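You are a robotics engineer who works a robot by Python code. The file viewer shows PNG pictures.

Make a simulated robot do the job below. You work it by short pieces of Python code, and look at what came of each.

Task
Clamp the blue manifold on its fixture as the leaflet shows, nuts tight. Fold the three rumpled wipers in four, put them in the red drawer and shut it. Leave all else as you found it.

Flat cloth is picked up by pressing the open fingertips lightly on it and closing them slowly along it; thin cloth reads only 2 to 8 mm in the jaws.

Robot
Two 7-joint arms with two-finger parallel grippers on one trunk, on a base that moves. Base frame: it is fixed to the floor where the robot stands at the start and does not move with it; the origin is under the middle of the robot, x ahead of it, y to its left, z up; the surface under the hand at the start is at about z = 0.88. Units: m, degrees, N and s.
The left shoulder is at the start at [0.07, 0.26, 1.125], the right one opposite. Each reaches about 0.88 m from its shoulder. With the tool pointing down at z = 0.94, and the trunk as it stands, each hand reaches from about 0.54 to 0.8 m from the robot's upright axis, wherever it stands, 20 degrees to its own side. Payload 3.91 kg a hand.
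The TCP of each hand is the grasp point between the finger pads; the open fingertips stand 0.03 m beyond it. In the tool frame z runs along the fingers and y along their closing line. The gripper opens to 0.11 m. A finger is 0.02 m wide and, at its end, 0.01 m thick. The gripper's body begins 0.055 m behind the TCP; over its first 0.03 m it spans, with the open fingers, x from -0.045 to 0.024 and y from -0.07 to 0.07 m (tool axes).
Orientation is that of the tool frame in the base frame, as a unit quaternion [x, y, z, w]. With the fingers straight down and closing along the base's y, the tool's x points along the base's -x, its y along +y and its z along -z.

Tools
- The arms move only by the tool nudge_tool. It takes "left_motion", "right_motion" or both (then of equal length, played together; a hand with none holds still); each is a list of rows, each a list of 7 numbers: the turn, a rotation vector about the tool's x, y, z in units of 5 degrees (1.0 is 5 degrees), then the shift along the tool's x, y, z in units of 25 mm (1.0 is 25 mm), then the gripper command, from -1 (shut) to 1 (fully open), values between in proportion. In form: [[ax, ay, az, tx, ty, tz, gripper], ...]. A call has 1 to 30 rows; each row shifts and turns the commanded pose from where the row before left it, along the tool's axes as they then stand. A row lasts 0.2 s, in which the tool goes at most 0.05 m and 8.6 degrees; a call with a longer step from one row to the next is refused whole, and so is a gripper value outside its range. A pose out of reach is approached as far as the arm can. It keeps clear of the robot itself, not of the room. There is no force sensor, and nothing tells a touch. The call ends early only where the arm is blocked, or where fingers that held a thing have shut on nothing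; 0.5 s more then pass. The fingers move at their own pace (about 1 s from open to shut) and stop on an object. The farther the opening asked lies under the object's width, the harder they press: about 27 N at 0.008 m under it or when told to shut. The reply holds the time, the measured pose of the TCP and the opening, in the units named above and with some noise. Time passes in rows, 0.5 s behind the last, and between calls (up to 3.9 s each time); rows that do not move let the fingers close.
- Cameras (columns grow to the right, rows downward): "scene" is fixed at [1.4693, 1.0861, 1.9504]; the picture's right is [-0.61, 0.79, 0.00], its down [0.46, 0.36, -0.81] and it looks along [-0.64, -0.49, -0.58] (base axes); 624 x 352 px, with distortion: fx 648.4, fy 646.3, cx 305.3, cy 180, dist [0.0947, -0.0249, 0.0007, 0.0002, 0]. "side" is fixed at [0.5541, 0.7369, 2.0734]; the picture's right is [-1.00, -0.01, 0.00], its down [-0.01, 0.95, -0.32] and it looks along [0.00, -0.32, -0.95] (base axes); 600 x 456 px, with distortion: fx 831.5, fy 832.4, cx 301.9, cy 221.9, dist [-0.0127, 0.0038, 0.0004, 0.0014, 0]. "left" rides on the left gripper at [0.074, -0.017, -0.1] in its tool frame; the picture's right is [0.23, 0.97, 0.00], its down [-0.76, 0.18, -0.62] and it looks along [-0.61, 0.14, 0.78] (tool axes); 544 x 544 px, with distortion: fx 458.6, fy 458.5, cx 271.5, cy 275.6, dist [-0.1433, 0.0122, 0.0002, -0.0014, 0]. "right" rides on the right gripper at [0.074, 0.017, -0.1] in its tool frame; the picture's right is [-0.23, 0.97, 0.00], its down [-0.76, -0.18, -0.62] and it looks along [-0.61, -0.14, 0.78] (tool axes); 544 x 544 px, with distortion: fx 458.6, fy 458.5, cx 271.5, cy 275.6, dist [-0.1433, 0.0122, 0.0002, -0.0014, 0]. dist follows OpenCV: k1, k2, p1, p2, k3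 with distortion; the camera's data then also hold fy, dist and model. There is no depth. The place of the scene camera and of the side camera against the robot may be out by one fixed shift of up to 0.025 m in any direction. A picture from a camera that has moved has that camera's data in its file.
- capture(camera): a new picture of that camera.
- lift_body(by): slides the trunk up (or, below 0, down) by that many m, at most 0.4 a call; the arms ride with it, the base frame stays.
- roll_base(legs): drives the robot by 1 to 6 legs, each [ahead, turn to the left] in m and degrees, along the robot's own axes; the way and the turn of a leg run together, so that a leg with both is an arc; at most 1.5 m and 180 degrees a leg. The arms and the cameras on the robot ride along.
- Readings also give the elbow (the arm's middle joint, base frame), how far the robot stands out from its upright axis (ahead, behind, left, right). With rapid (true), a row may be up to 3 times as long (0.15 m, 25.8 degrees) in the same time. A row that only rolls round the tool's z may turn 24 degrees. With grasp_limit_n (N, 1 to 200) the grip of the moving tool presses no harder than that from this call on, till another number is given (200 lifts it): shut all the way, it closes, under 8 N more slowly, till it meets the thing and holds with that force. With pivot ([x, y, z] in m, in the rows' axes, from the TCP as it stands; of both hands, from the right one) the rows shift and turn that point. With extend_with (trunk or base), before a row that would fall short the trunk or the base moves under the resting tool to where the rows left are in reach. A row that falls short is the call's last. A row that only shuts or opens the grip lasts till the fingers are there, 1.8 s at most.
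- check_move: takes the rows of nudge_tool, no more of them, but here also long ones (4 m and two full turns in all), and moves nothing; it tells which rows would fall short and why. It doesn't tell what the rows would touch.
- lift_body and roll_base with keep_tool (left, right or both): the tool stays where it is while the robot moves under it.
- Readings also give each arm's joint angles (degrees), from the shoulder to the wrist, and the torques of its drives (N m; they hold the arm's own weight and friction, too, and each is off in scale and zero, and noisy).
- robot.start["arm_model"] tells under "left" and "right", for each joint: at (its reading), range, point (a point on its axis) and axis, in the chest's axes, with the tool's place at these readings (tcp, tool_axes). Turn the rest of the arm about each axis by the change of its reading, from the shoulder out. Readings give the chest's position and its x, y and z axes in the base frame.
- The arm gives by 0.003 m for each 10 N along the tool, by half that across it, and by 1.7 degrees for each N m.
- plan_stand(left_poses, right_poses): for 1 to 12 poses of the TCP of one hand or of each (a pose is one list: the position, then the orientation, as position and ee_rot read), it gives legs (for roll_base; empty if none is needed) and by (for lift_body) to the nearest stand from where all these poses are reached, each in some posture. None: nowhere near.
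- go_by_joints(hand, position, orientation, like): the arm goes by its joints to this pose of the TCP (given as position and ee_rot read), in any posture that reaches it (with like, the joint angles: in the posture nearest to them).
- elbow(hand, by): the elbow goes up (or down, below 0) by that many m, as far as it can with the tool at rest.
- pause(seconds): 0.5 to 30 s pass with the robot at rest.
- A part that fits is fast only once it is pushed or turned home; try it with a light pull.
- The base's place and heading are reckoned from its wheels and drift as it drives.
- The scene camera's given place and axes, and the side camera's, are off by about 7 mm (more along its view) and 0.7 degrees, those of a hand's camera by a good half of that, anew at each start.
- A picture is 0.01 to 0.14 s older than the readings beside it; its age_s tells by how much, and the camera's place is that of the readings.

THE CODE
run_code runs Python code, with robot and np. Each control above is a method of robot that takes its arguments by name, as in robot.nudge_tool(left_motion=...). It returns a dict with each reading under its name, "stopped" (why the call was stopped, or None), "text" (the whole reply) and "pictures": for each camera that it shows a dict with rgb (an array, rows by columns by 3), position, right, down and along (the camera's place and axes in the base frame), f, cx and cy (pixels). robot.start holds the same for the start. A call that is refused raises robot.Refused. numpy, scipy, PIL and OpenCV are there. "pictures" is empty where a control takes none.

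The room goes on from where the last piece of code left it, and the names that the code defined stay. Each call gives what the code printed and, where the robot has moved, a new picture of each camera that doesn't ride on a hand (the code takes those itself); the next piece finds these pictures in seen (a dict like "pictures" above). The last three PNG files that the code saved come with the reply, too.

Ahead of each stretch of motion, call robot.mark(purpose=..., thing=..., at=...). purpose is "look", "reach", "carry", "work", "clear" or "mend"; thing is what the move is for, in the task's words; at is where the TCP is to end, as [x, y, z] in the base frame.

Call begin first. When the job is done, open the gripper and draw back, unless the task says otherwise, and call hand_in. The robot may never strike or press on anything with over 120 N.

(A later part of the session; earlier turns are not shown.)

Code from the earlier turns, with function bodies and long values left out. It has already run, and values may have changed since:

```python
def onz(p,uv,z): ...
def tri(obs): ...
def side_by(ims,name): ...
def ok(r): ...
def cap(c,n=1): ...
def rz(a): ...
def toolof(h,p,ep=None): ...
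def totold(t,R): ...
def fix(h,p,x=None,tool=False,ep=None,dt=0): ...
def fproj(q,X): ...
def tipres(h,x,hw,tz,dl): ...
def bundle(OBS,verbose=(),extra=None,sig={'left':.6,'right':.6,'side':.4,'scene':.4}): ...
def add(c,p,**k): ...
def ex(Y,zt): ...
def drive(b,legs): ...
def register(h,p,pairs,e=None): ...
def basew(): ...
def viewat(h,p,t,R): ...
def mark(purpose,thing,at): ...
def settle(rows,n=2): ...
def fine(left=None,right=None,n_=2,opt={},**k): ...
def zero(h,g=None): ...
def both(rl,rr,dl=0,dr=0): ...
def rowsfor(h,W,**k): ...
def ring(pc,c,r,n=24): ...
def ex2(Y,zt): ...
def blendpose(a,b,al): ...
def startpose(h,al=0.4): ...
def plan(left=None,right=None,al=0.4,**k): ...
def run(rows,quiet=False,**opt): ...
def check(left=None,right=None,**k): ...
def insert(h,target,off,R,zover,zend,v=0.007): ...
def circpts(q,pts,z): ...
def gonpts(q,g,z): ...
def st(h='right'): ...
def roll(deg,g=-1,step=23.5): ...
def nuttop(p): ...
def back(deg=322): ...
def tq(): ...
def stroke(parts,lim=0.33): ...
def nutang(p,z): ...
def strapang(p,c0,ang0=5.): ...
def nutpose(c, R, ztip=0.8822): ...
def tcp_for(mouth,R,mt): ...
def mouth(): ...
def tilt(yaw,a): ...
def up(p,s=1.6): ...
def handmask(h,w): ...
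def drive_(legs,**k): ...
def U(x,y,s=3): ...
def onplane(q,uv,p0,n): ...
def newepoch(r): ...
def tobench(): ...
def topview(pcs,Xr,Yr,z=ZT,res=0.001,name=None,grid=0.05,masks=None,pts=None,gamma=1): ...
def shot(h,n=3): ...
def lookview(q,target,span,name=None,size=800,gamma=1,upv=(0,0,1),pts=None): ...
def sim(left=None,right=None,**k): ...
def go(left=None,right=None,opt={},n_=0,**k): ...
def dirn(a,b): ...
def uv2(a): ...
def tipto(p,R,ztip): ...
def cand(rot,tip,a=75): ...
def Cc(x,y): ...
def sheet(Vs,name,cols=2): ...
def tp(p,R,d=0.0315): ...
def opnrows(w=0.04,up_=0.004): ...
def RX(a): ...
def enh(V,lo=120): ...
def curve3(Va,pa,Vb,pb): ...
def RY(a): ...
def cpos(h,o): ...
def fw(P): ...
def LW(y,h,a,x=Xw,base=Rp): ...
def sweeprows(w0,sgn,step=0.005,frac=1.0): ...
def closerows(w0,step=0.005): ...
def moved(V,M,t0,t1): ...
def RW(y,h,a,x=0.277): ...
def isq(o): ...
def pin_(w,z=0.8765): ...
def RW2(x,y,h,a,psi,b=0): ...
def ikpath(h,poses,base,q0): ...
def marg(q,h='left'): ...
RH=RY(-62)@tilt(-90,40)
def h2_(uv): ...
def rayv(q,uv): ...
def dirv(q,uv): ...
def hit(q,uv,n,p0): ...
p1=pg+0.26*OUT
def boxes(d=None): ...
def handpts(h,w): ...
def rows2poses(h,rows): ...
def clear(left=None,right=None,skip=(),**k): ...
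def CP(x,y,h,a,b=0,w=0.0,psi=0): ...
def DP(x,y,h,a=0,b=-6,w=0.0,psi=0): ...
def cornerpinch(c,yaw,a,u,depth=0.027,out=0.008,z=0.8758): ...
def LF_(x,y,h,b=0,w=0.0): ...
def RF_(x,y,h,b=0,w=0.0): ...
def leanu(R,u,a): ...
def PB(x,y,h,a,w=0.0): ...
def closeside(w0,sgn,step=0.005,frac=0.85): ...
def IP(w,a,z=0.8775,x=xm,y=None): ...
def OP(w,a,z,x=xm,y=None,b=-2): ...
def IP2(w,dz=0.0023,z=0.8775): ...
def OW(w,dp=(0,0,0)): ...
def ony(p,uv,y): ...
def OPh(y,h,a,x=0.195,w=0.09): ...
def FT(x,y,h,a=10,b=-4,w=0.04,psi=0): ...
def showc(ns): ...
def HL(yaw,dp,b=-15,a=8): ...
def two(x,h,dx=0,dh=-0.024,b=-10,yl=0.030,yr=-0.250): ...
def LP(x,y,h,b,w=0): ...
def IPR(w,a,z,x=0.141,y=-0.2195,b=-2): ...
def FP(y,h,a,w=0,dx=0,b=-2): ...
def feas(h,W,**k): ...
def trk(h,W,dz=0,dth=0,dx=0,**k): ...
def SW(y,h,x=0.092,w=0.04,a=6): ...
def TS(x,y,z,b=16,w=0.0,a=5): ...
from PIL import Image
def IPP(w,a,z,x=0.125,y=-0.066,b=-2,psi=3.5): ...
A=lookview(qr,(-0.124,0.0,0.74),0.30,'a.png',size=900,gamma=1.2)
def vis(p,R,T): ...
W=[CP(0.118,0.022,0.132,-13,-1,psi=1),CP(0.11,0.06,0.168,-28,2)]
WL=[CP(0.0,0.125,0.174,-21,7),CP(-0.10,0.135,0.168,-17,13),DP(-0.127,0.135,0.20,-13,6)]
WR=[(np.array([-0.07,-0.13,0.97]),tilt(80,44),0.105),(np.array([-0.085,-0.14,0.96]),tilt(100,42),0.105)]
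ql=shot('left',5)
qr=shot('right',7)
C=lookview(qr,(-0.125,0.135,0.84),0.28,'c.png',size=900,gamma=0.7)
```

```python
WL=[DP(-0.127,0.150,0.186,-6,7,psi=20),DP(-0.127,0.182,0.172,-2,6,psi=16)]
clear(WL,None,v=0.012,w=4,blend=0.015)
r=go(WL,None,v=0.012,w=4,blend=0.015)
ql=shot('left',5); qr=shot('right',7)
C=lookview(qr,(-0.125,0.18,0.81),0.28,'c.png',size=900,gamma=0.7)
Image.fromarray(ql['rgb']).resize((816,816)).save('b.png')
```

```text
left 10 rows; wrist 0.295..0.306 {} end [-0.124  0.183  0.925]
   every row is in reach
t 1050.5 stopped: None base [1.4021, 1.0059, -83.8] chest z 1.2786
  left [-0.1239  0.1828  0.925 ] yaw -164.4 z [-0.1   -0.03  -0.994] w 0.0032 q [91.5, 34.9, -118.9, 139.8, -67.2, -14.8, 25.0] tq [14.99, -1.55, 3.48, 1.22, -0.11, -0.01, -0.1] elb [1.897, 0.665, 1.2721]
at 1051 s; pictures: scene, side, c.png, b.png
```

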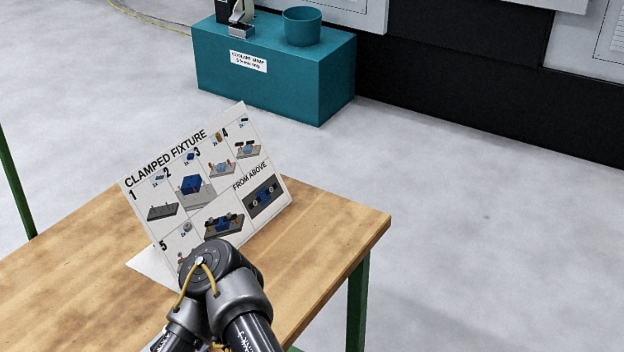

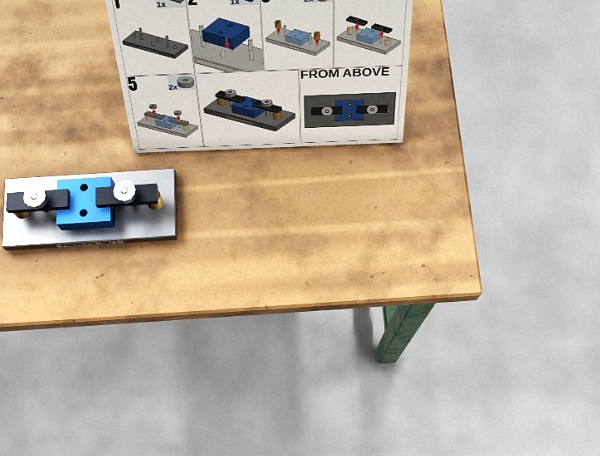

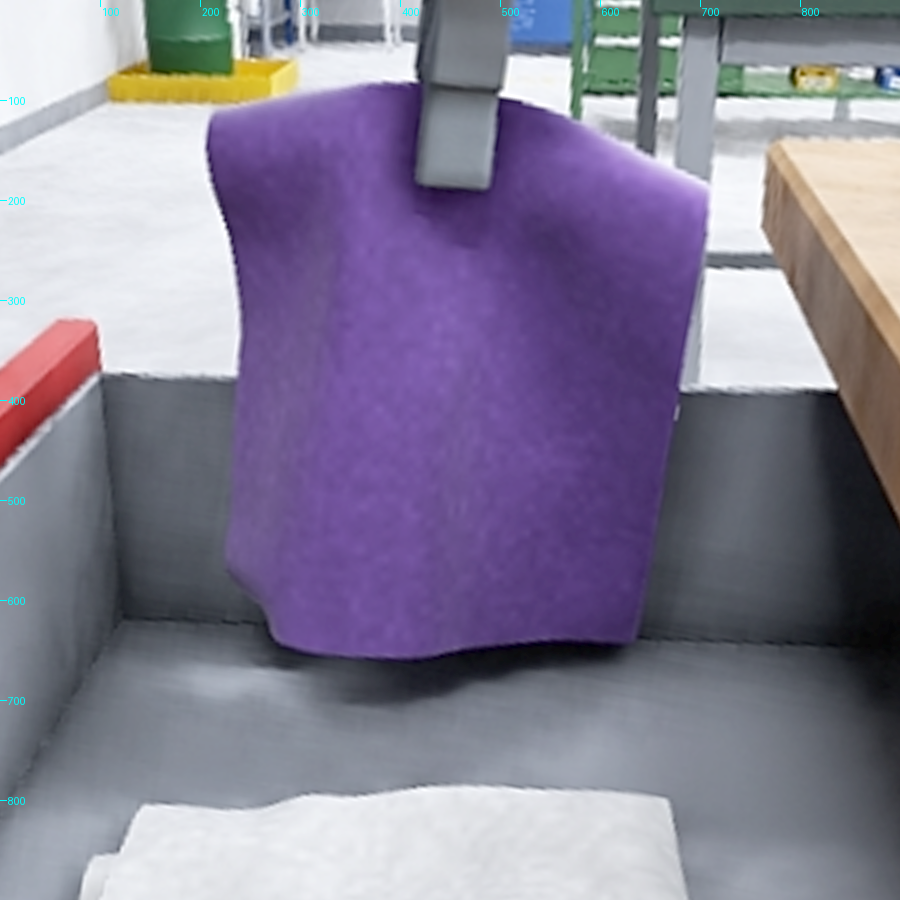

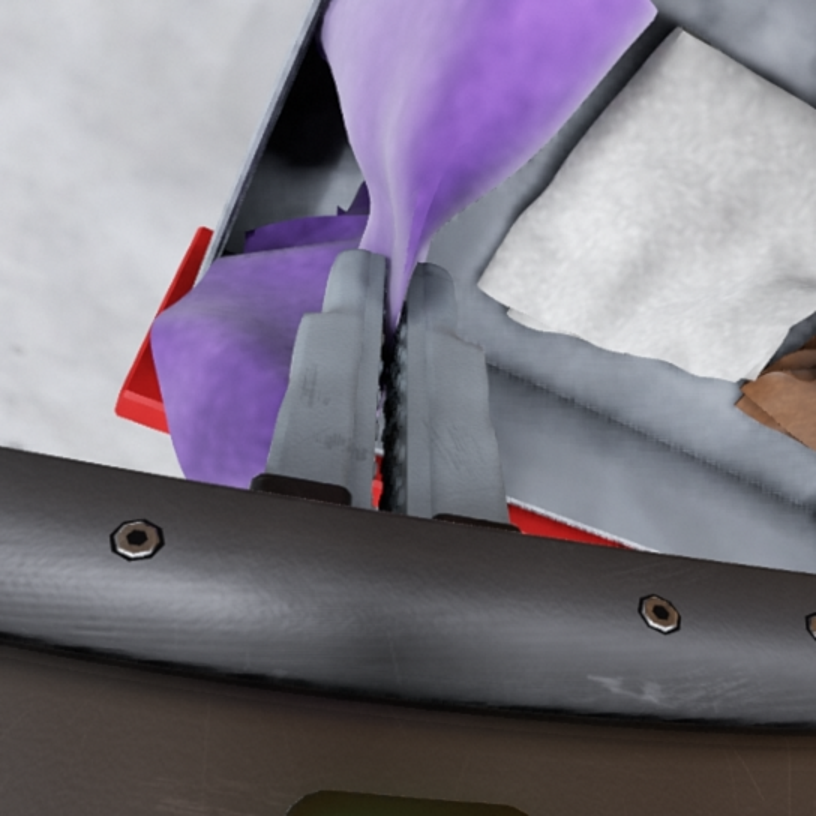

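```python
WL=[DP(-0.127,0.195,0.160,-2,4,psi=14),DP(-0.127,0.163,0.130,0,0,psi=12),DP(-0.127,0.128,0.097,3,-3,psi=8)]
clear(WL,None,v=0.013,blend=0.008)
r=go(WL,None,v=0.013,blend=0.008)
ql=shot('left',5); qr=shot('right',7)
C=lookview(qr,(-0.125,0.15,0.77),0.26,'c.png',size=900,gamma=0.7)
Image.fromarray((255*(ql['rgb']/255.)**0.7).astype(np.uint8)).resize((816,816)).save('b.png')
```

```text
left 10 rows; wrist 0.305..0.339 {'wallL': (0.052, 'finger', 3)} end [-0.129  0.126  0.85 ]
   every row is in reach
t 1053.5 stopped: None base [1.4021, 1.0059, -83.7] chest z 1.2795
  left [-0.1287  0.1262  0.8507] yaw -172.5 z [ 0.053  0.047 -0.997] w 0.0032 q [80.1, 15.8, -124.2, 132.6, -72.0, -33.2, 32.5] tq [14.75, -0.66, 3.68, 2.15, -0.17, -0.07, -0.19] elb [1.785, 0.615, 1.198]
at 1054 s; pictures: scene, side, c.png, b.png
```

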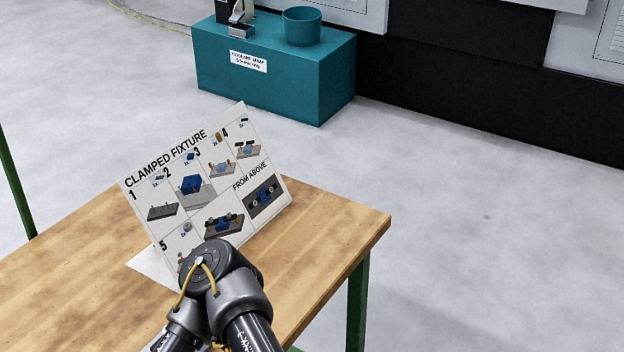

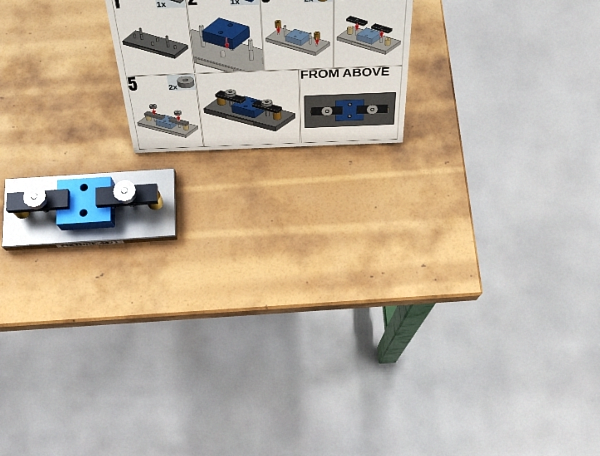

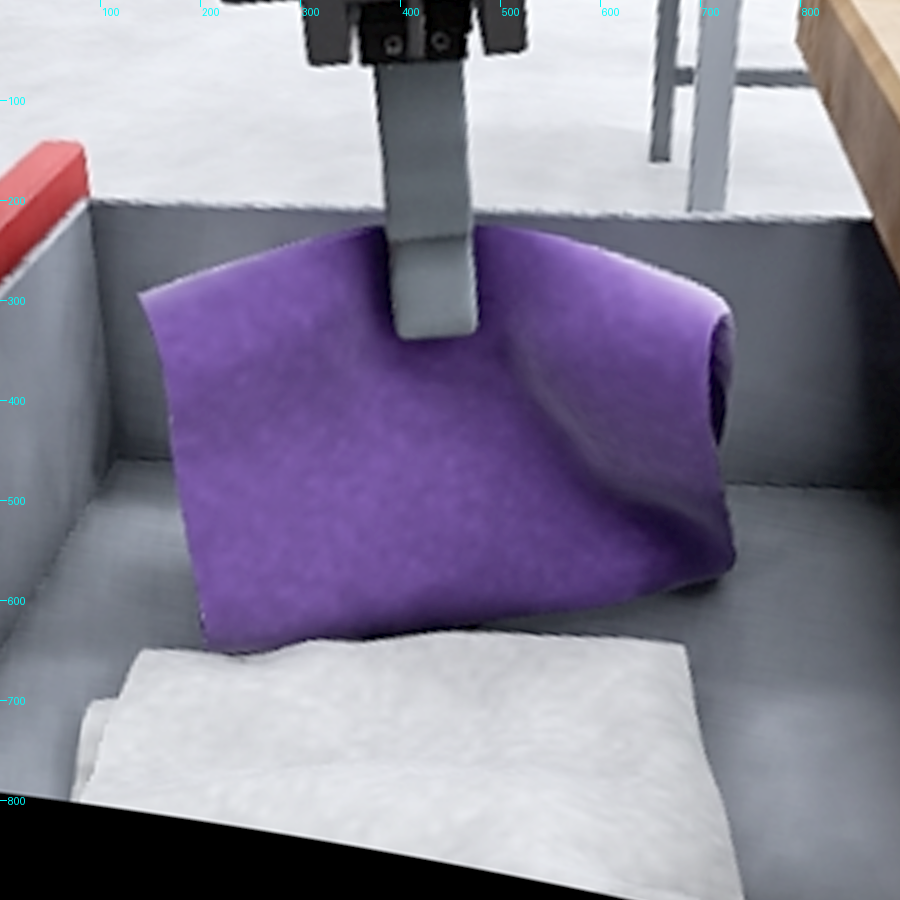

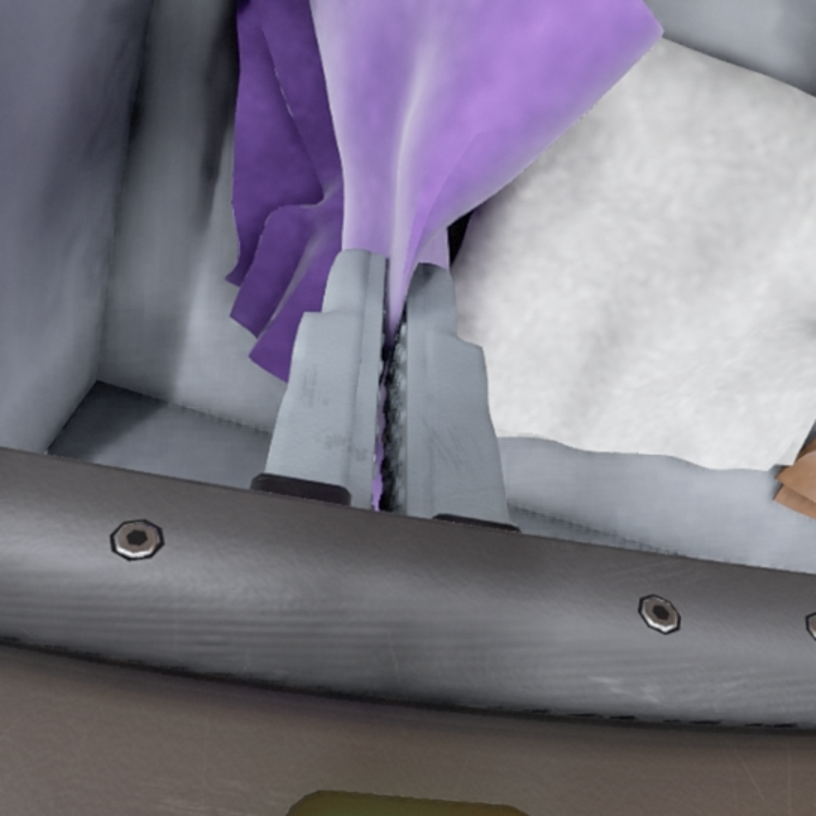

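```python
for nm,uv,z in (('L2 corner',(226,279),0.735),('L1 corner',(231,317),0.737),('hem mid',(237,100),0.735)):
    print(nm,onz(ql,(uv[0]/1.5,uv[1]/1.5),z).round(3))
WL=[DP(-0.126,0.092,0.066,7,-4,psi=8),DP(-0.124,0.056,0.042,12,-5,psi=7)]
clear(WL,None,v=0.013,blend=0.012)
r=go(WL,None,v=0.013,blend=0.012)
ql=shot('left',5); qr=shot('right',7)
C=lookview(qr,(-0.125,0.11,0.75),0.26,'c.png',size=900,gamma=0.7)
B=topview([ql],(-0.26,0.0),(-0.06,0.24),z=0.74,res=0.0004,name='b.png',gamma=0.7)
```

```text
L2 corner [-0.18   0.173  0.735]
L1 corner [-0.193  0.168  0.737]
hem mid [-0.119  0.184  0.735]
left 9 rows; wrist 0.344..0.420 {'bench': (0.045, 'cam', 8), 'floor': (0.039, 'finger', 8)} end [-0.127  0.049  0.795]
   every row is in reach
t 1056.5 stopped: None base [1.4021, 1.0059, -83.8] chest z 1.279
  left [-0.1274  0.0497  0.7946] yaw -173.6 z [ 0.089  0.208 -0.974] w 0.0032 q [74.6, -5.7, -128.8, 113.3, -75.2, -26.7, 39.9] tq [14.62, -2.98, 3.53, 1.91, -0.63, -0.07, -0.12] elb [1.645, 0.607, 1.161]
at 1057 s; pictures: scene, side, c.png, b.png
```

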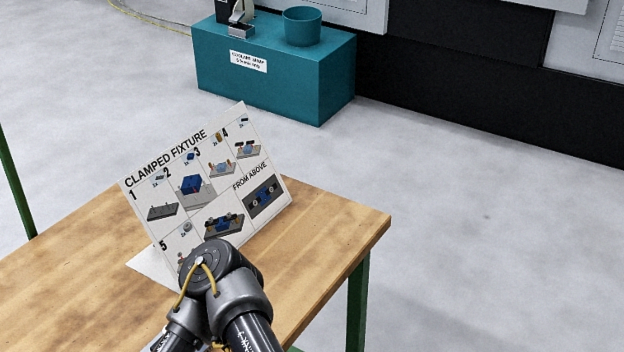

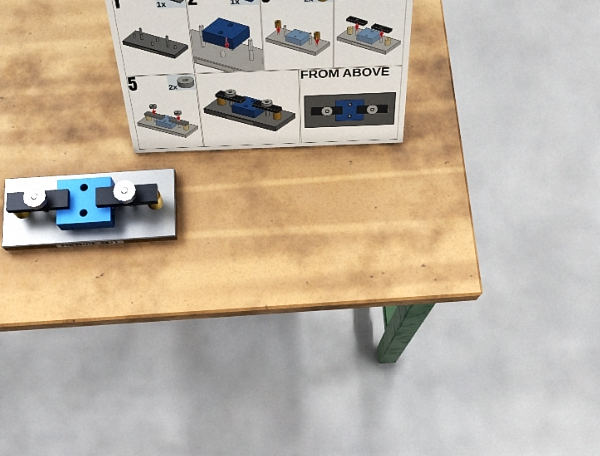

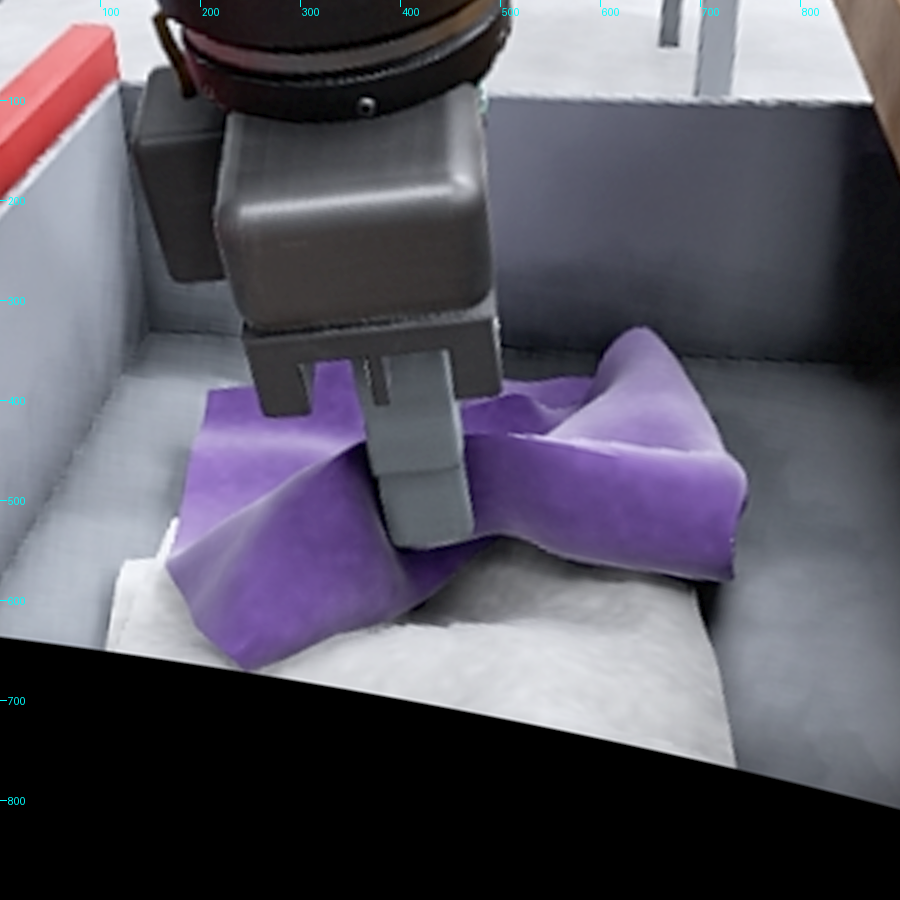

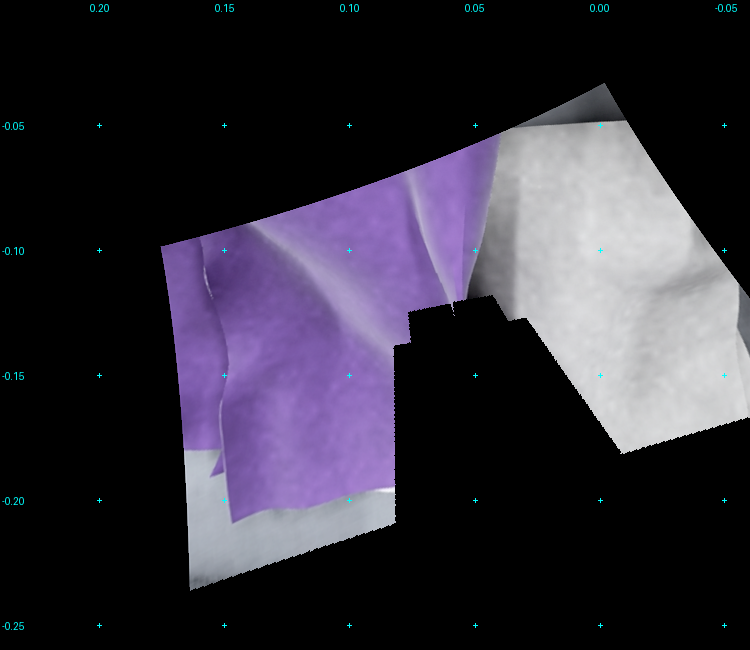

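```python
mark('clear','purple wiper',DP(-0.10,0.11,0.15,2,-6)[0])
rows,_=plan([DP(-0.124,0.049,0.046,12,-5,0.034,psi=7)],None,n=4,al=0); run(rows,quiet=True)
W=[DP(-0.124,0.050,0.09,9,-5,0.045,psi=6),DP(-0.10,0.11,0.15,2,-6,0.10)]
clear(W,None,v=0.026)
r=go(W,None,v=0.026,blend=0.025)
ql=shot('left',5); qr=shot('right',7)
C=lookview(qr,(-0.125,0.11,0.75),0.26,'c.png',size=900,gamma=0.7)
B=topview([ql],(-0.26,0.0),(-0.08,0.24),z=0.74,res=0.0004,name='b.png',gamma=0.7)
```

```text
left 7 rows; wrist 0.320..0.409 {'bench': (0.057, 'cam', 0), 'floor': (0.052, 'finger', 0)} end [-0.103  0.109  0.903]
   every row is in reach
t 1059.4 stopped: None base [1.4021, 1.0059, -83.8] chest z 1.2798
  left [-0.1028  0.1088  0.9031] yaw 179.5 z [ 0.102  0.039 -0.994] w 0.1003 q [90.3, 11.8, -123.6, 136.4, -70.5, -27.2, 30.5] tq [15.63, -0.34, 3.54, 1.86, -0.19, -0.22, -0.15] elb [1.761, 0.599, 1.265]
at 1059 s; pictures: scene, side, c.png, b.png
```

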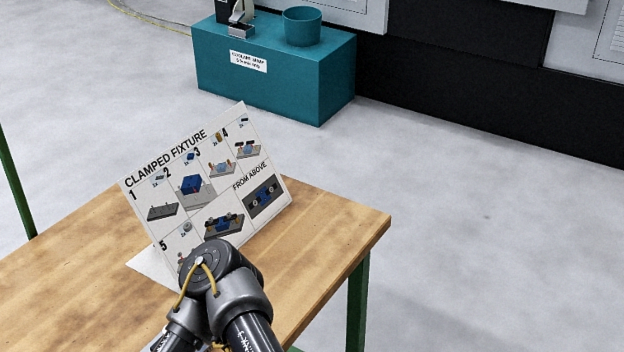

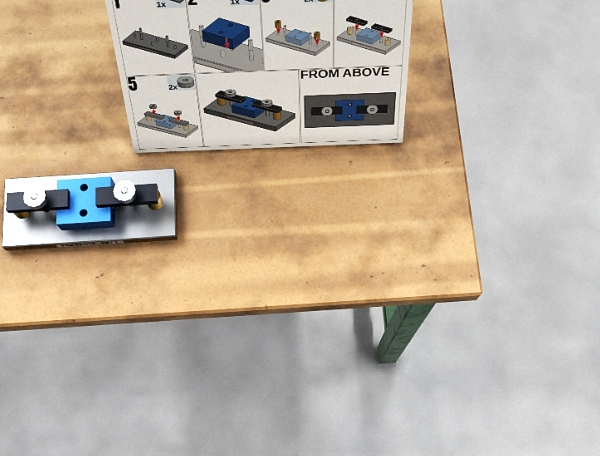

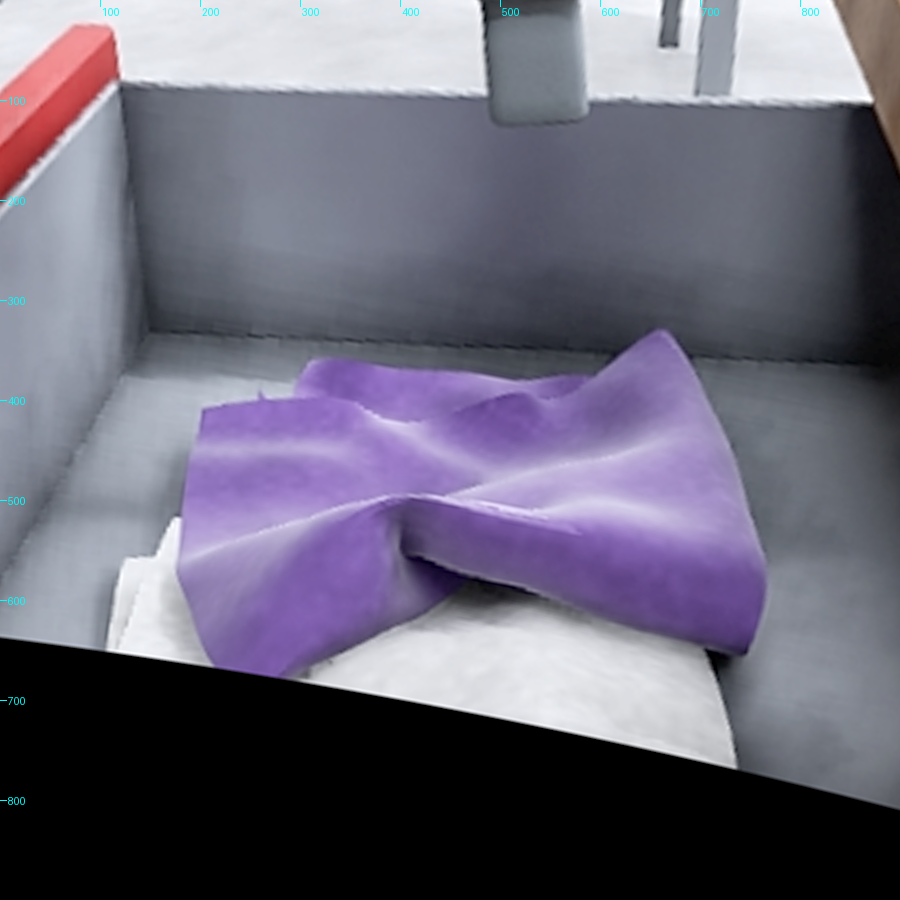

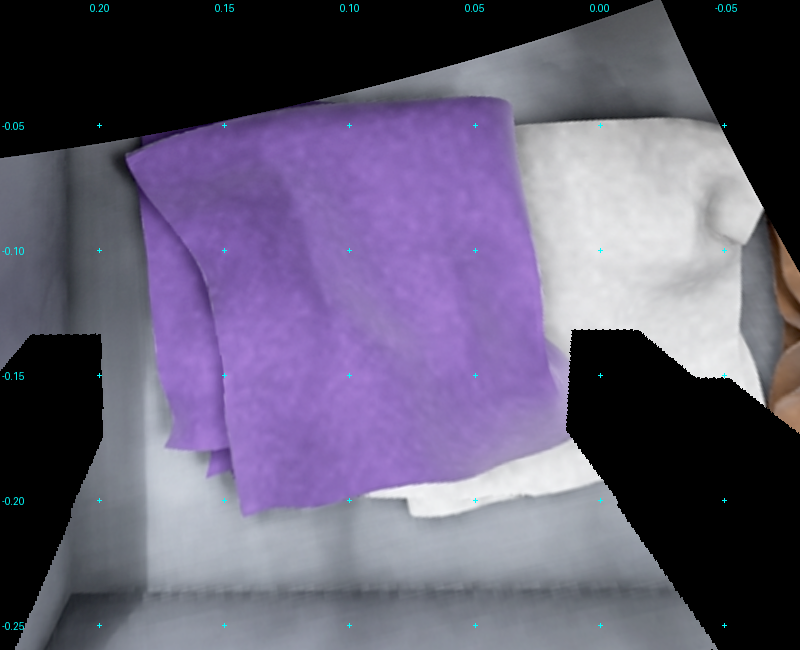

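```python
B2=lookview(ql,(-0.125,0.08,0.75),0.26,'b.png',size=900,gamma=0.9,upv=(1,0,0))
for nm,uv in (('peak',(405,497)),('tube end',(662,331)),('crease -X top',(180,566)),('crease +X top',(764,575)),('L1 corner',(203,409)),('L2 corner',(308,361)),('L3 corner',(262,392))):
    print(nm,[tuple(onz(C,uv,z).round(3)) for z in (0.735,0.75,0.765,0.78,0.795)])
print(ql['position'])
```

```text
peak [(np.float64(-0.138), np.float64(0.107), np.float64(0.735)), (np.float64(-0.135), np.float64(0.084), np.float64(0.75)), (np.float64(-0.131), np.float64(0.062), np.float64(0.765)), (np.float64(-0.128), np.float64(0.04), np.float64(0.78)), (np.float64(-0.125), np.float64(0.018), np.float64(0.795))]
tube end [(np.float64(-0.062), np.float64(0.22), np.float64(0.735)), (np.float64(-0.063), np.float64(0.191), np.float64(0.75)), (np.float64(-0.065), np.float64(0.162), np.float64(0.765)), (np.float64(-0.066), np.float64(0.133), np.float64(0.78)), (np.float64(-0.068), np.float64(0.104), np.float64(0.795))]
crease -X top [(np.float64(-0.195), np.float64(0.066), np.float64(0.735)), (np.float64(-0.188), np.float64(0.047), np.float64(0.75)), (np.float64(-0.181), np.float64(0.027), np.float64(0.765)), (np.float64(-0.175), np.float64(0.007), np.float64(0.78)), (np.float64(-0.168), np.float64(-0.012), np.float64(0.795))]
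crease +X top [(np.float64(-0.036), np.float64(0.08), np.float64(0.735)), (np.float64(-0.039), np.float64(0.059), np.float64(0.75)), (np.float64(-0.042), np.float64(0.039), np.float64(0.765)), (np.float64(-0.045), np.float64(0.018), np.float64(0.78)), (np.float64(-0.048), np.float64(-0.002), np.float64(0.795))]
L1 corner [(np.float64(-0.209), np.float64(0.15), np.float64(0.735)), (np.float64(-0.202), np.float64(0.125), np.float64(0.75)), (np.float64(-0.194), np.float64(0.1), np.float64(0.765)), (np.float64(-0.187), np.float64(0.076), np.float64(0.78)), (np.float64(-0.179), np.float64(0.051), np.float64(0.795))]
L2 corner [(np.float64(-0.182), np.float64(0.185), np.float64(0.735)), (np.float64(-0.176), np.float64(0.158), np.float64(0.75)), (np.float64(-0.17), np.float64(0.131), np.float64(0.765)), (np.float64(-0.164), np.float64(0.104), np.float64(0.78)), (np.float64(-0.158), np.float64(0.077), np.float64(0.795))]
L3 corner [(np.float64(-0.193), np.float64(0.163), np.float64(0.735)), (np.float64(-0.186), np.float64(0.137), np.float64(0.75)), (np.float64(-0.18), np.float64(0.112), np.float64(0.765)), (np.float64(-0.173), np.float64(0.086), np.float64(0.78)), (np.float64(-0.166), np.float64(0.061), np.float64(0.795))]
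[-0.0401  0.1166  1.0111]
at 1059 s; pictures: b.png
```

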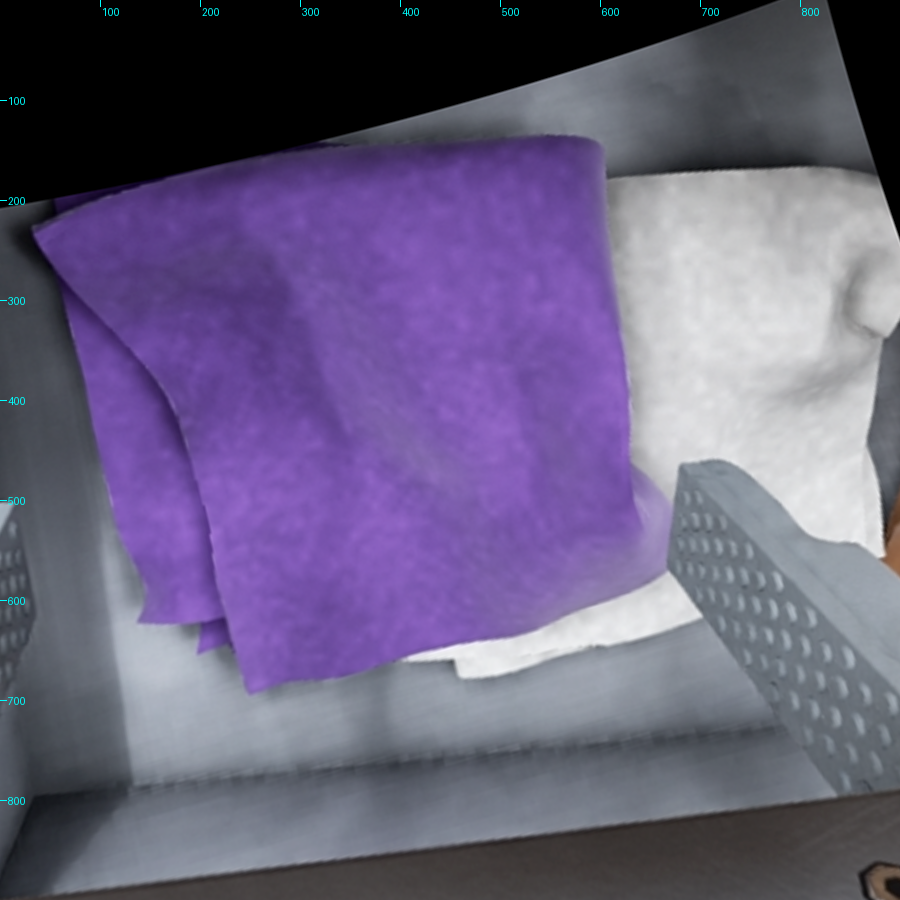

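```python
print(p1)
pre=(p1-0.055*RH[:,2],RH,0.042)
cands={
'a':[(np.array([-0.17,0.19,0.905]),RY(-18)@tilt(-110,32),0.07),(np.array([-0.32,0.19,0.875]),RY(-48)@tilt(-90,40),0.05),pre],
'b':[(np.array([-0.15,0.22,0.91]),RY(-12)@tilt(-110,35),0.07),(np.array([-0.26,0.23,0.89]),RY(-38)@tilt(-90,40),0.055),(np.array([-0.35,0.17,0.85]),RY(-55)@tilt(-90,40),0.045),pre],
'c':[(np.array([-0.15,0.17,0.905]),RY(-14)@tilt(-115,35),0.07),(np.array([-0.26,0.15,0.89]),RY(-42)@tilt(-90,40),0.055),(np.array([-0.35,0.11,0.85]),RY(-58)@tilt(-90,40),0.045),pre]}
for k,W in cands.items():
    print(k); clear(W,None,v=0.035,w=8,blend=0.04); sim(W,None,v=0.035,w=8,blend=0.04)
```

```text
[-0.3152  0.0171  0.7609]
a
left 20 rows; wrist 0.270..0.448 {'front': (0.007, 'finger', 11), 'wallL': (0.038, 'finger', 11), 'handle': (0.009, 'finger', 17)} end [-0.352  0.052  0.781]
   left hand would fall short: row 11, 12, 13, 14, 15 (row 11: joint 4 at its end (1 is at the shoulder); short by 0.031 m and 8.0 degrees; another posture of the arm reaches the last pose; with extend_with the robot looks for a place from which the rows are in reach)
left 20 rows; end q [-32.  39. -76. 109.  40.  12. -73.] max err 0.80 elbow [-0.52  0.42  1.01]
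b
left 23 rows; wrist 0.294..0.448 {'front': (0.01, 'finger', 13), 'wallL': (0.024, 'finger', 14), 'handle': (0.014, 'finger', 21)} end [-0.352  0.052  0.781]
   every row is in reach
left 23 rows; end q [  -3.   34. -125.  105.   77.    3.  -64.] max err 0.00 elbow [-0.4   0.4   0.95]
c
left 21 rows; wrist 0.273..0.448 {'front': (0.007, 'finger', 13), 'wallL': (0.055, 'finger', 5), 'handle': (0.014, 'finger', 19)} end [-0.352  0.052  0.781]
   left hand would fall short: row 12, 13, 14, 15, 16 (row 12: joint 4 at its end (1 is at the shoulder); short by 0.011 m and 3.0 degrees; another posture of the arm reaches the last pose; with extend_with the robot looks for a place from which the rows are in reach)
left 21 rows; end q [-35.  38. -71. 109.  36.  13. -75.] max err 0.61 elbow [-0.53  0.42  1.02]
at 1059 s; pictures: scene, side
```

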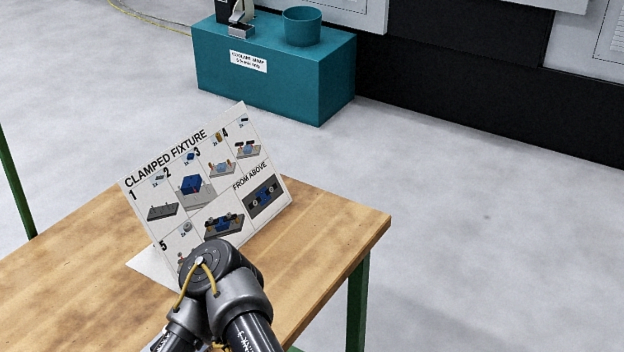

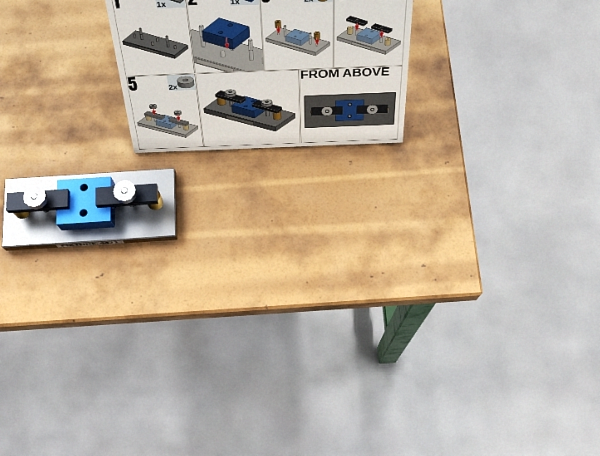

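```python
W1=[(np.array([-0.115,0.18,0.905]),RY(-6)@tilt(-135,20),0.10),(np.array([-0.135,0.245,0.90]),RY(-8)@tilt(-92,38),0.09)]
W2=[(np.array([-0.27,0.305,0.885]),RY(-38)@tilt(-90,40),0.06),(np.array([-0.362,0.22,0.85]),RY(-55)@tilt(-90,40),0.045),(pre[0]+np.array([-0.012,0.04,0.012]),RH,0.042),pre]
clear(W1+W2,None,v=0.035,w=8,blend=0.04); sim(W1+W2,None,v=0.035,w=8,blend=0.04)
mark('reach','red drawer',p1)
r=go(W1,None,v=0.035,w=8,blend=0.04)
ql=shot('left',5)
B2=lookview(ql,(-0.125,0.08,0.745),0.28,'b.png',size=900,gamma=0.7)
clear(W2,None,v=0.035,w=8,blend=0.04)
```

```text
left 27 rows; wrist 0.321..0.448 {'front': (0.024, 'finger', 14), 'wallL': (0.04, 'finger', 13), 'handle': (0.015, 'finger', 26)} end [-0.352  0.052  0.781]
   every row is in reach
left 27 rows; end q [  -1.   33. -129.  105.   81.    1.  -63.] max err 0.00 elbow [-0.39  0.39  0.95]
t 1062.7 stopped: None base [1.4021, 1.0059, -83.8] chest z 1.2802
  left [-0.1344  0.2451  0.8999] yaw -98.0 z [ 0.087 -0.614 -0.784] w 0.0902 q [74.1, 78.0, -118.2, 130.1, -26.8, -2.4, 30.2] tq [7.29, 3.39, 4.26, 2.4, 0.79, 0.46, -0.16] elb [2.04, 0.911, 1.237]
left 15 rows; wrist 0.331..0.449 {'front': (0.023, 'finger', 2), 'wallL': (0.039, 'finger', 0), 'handle': (0.015, 'finger', 14)} end [-0.352  0.052  0.781]
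   every row is in reach
at 1063 s; pictures: scene, side, b.png
```

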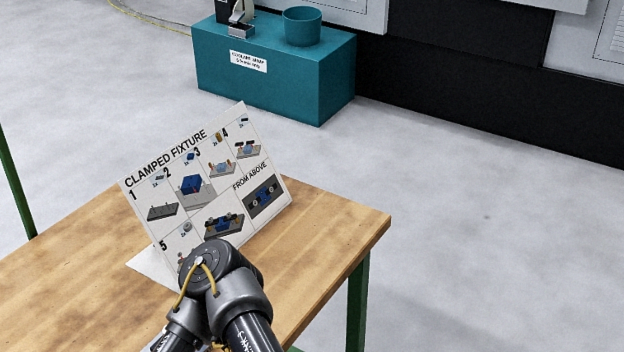

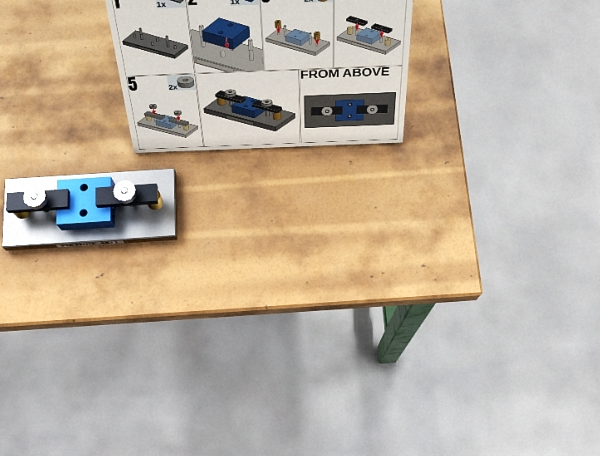

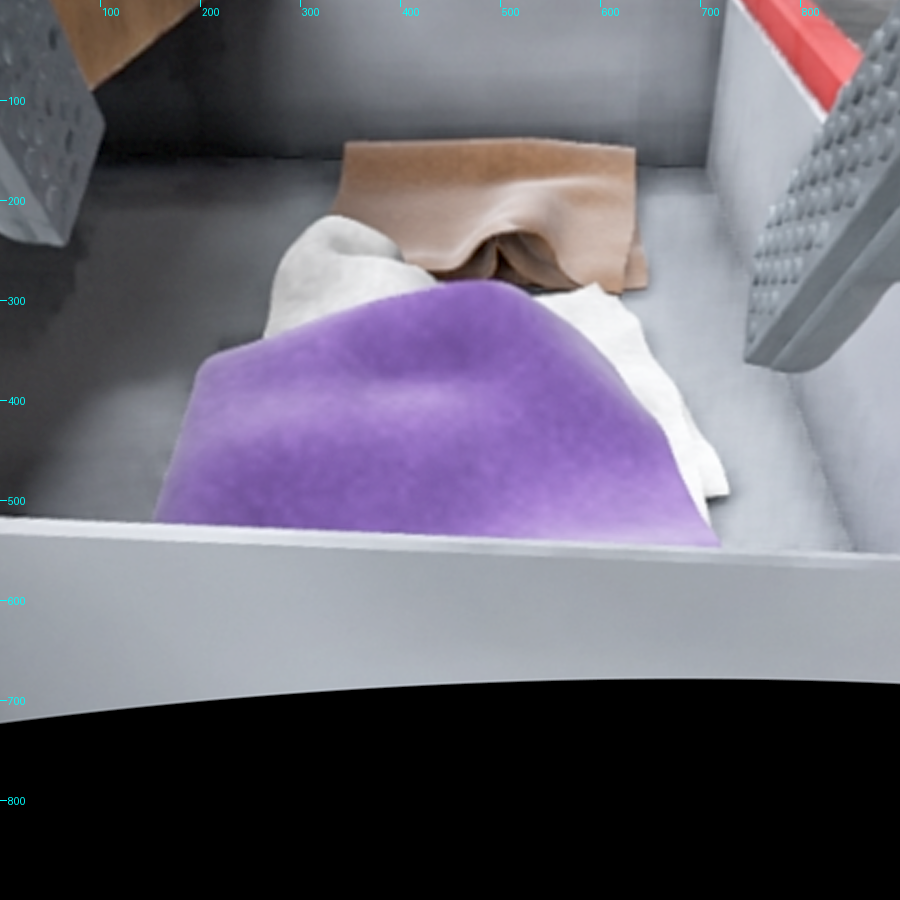

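```python
print(tri([(B2,(488,281)),(C,(405,497))]), tri([(B2,(208,358)),(C,(760,560))]), tri([(B2,(662,430)),(C,(180,566))]))
print(tri([(B2,(330,216)),(A,(575,492))]))
```

```text
(array([-0.1309,  0.0369,  0.7824]), [0.0031, 0.0031]) (array([-0.042 ,  0.0523,  0.7592]), [0.0007, 0.0007]) (array([-0.1921,  0.0578,  0.7416]), [0.0004, 0.0004])
(array([-0.0708, -0.0479,  0.7701]), [0.0038, 0.0038])
at 1063 s; pictures: none, as the robot has not moved
```

```python
Rp=tilt(-90,16)
def PT(y,z,w=0.022,x=-0.131): return (tp(np.array([x,y,z]),Rp),Rp,w)
W=[(np.array([-0.132,0.13,0.885]),tilt(-90,24),0.04),PT(0.052,0.805),PT(0.040,0.775),PT(0.032,0.751)]
clear(W,None,v=0.028,blend=0.015)
mark('work','purple wiper',W[-1][0])
r=go(W[:2],None,v=0.03,blend=0.03)
r=go(W[2:],None,v=0.012,blend=0.01,n_=1); st('left')
ql=shot('left',5); qr=shot('right',5)
C2=lookview(qr,(-0.125,0.11,0.75),0.26,'c.png',size=900,gamma=0.7)
B3=lookview(ql,(-0.125,0.05,0.745),0.22,'b.png',size=800,gamma=0.7)
```

```text
left 11 rows; wrist 0.318..0.407 {'bench': (0.053, 'body', 7), 'front': (0.042, 'body', 9), 'wallL': (0.039, 'finger', 0), 'floor': (0.026, 'finger', 10)} end [-0.131  0.041  0.781]
   every row is in reach
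t 1065.0 stopped: None base [1.402, 1.0059, -83.7] chest z 1.28
  left [-0.1314  0.061   0.8354] yaw -89.9 z [ 0.    -0.277 -0.961] w 0.0235 q [75.7, 23.6, -122.8, 127.9, -46.4, -34.9, 89.2] tq [15.48, -0.27, 3.86, 3.24, 0.45, -0.14, -0.15] elb [1.832, 0.641, 1.175]
t 1066.9 stopped: None base [1.402, 1.0059, -83.8] chest z 1.2787
  left [-0.1318  0.0406  0.7812] yaw -90.0 z [ 0.    -0.278 -0.961] w 0.0206 q [68.8, 20.6, -123.8, 118.4, -41.0, -35.8, 81.6] tq [14.07, -0.37, 4.21, 2.95, 0.48, -0.07, -0.16] elb [1.813, 0.649, 1.132]
  meas z 0.7812 cmd z 0.7813  xy err [-0.0008 -0.0001]  yaw lag 0.0
at 1067 s; pictures: scene, side, c.png, b.png
```

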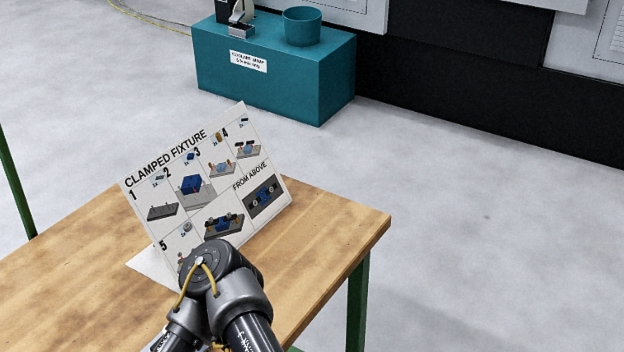

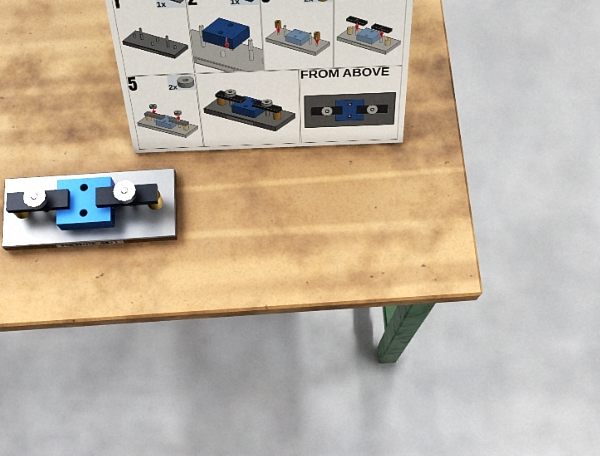

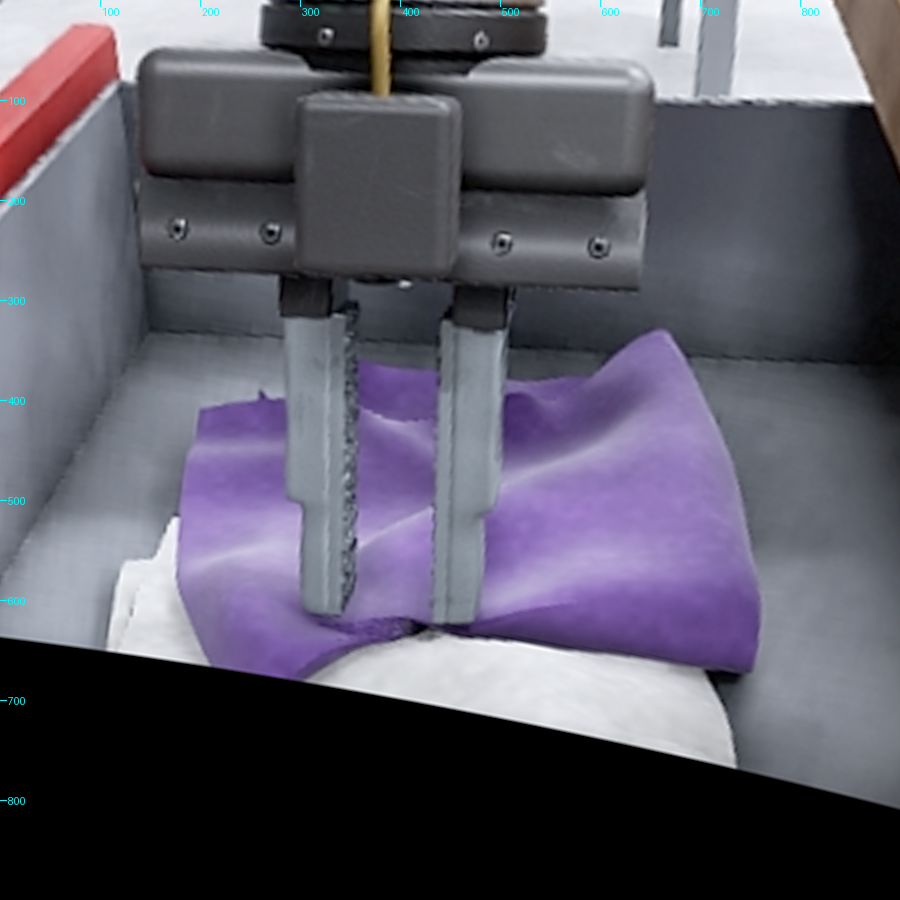

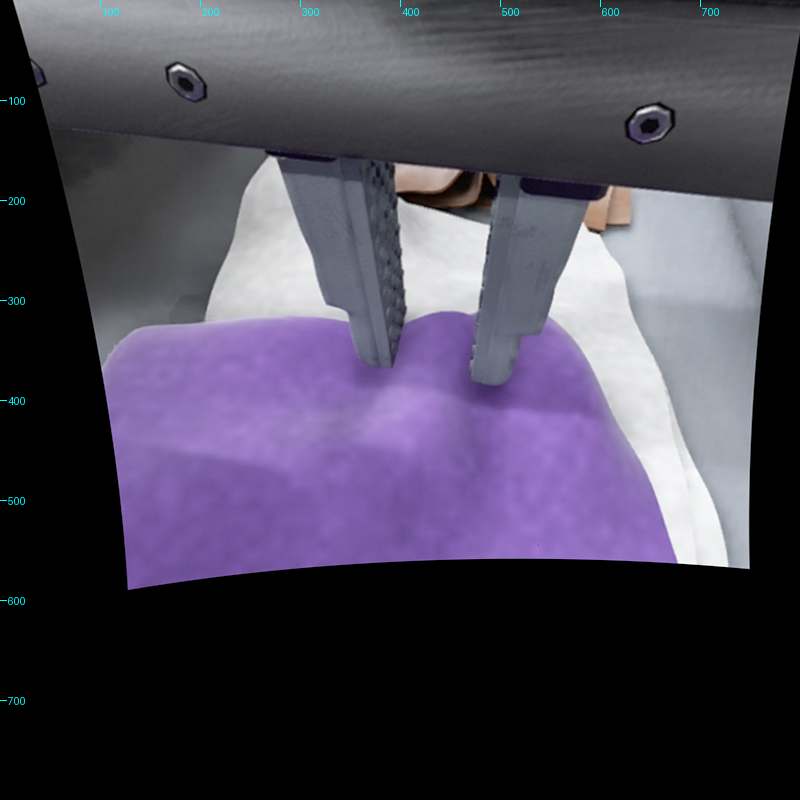

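```python
W1=[PT(0.036,0.795),(np.array([-0.133,0.12,0.885]),tilt(-90,24),0.045),(np.array([-0.145,0.215,0.90]),RY(-9)@tilt(-90,36),0.08)]
clear(W1,None,v=0.033,blend=0.03)
mark('reach','red drawer',p1)
r=go(W1,None,v=0.033,blend=0.03,al=0)
ql=shot('left',5); qr=shot('right',5)
C2=lookview(qr,(-0.125,0.11,0.75),0.26,'c.png',size=900,gamma=0.7)
B3=lookview(ql,(-0.125,0.08,0.745),0.28,'b.png',size=900,gamma=0.7)
```

```text
left 9 rows; wrist 0.311..0.394 {'bench': (0.053, 'body', 0), 'front': (0.042, 'body', 0), 'wallL': (0.042, 'finger', 8), 'floor': (0.042, 'finger', 0)} end [-0.145  0.215  0.9  ]
   every row is in reach
t 1069.4 stopped: None base [1.402, 1.0059, -83.8] chest z 1.2797
  left [-0.1443  0.2152  0.9003] yaw -96.4 z [ 0.124 -0.587 -0.8  ] w 0.08 q [72.3, 74.8, -119.3, 135.6, -23.6, -13.2, 33.7] tq [7.39, 3.37, 3.34, 3.62, 0.78, 0.27, -0.11] elb [2.035, 0.893, 1.227]
at 1069 s; pictures: scene, side, c.png, b.png
```

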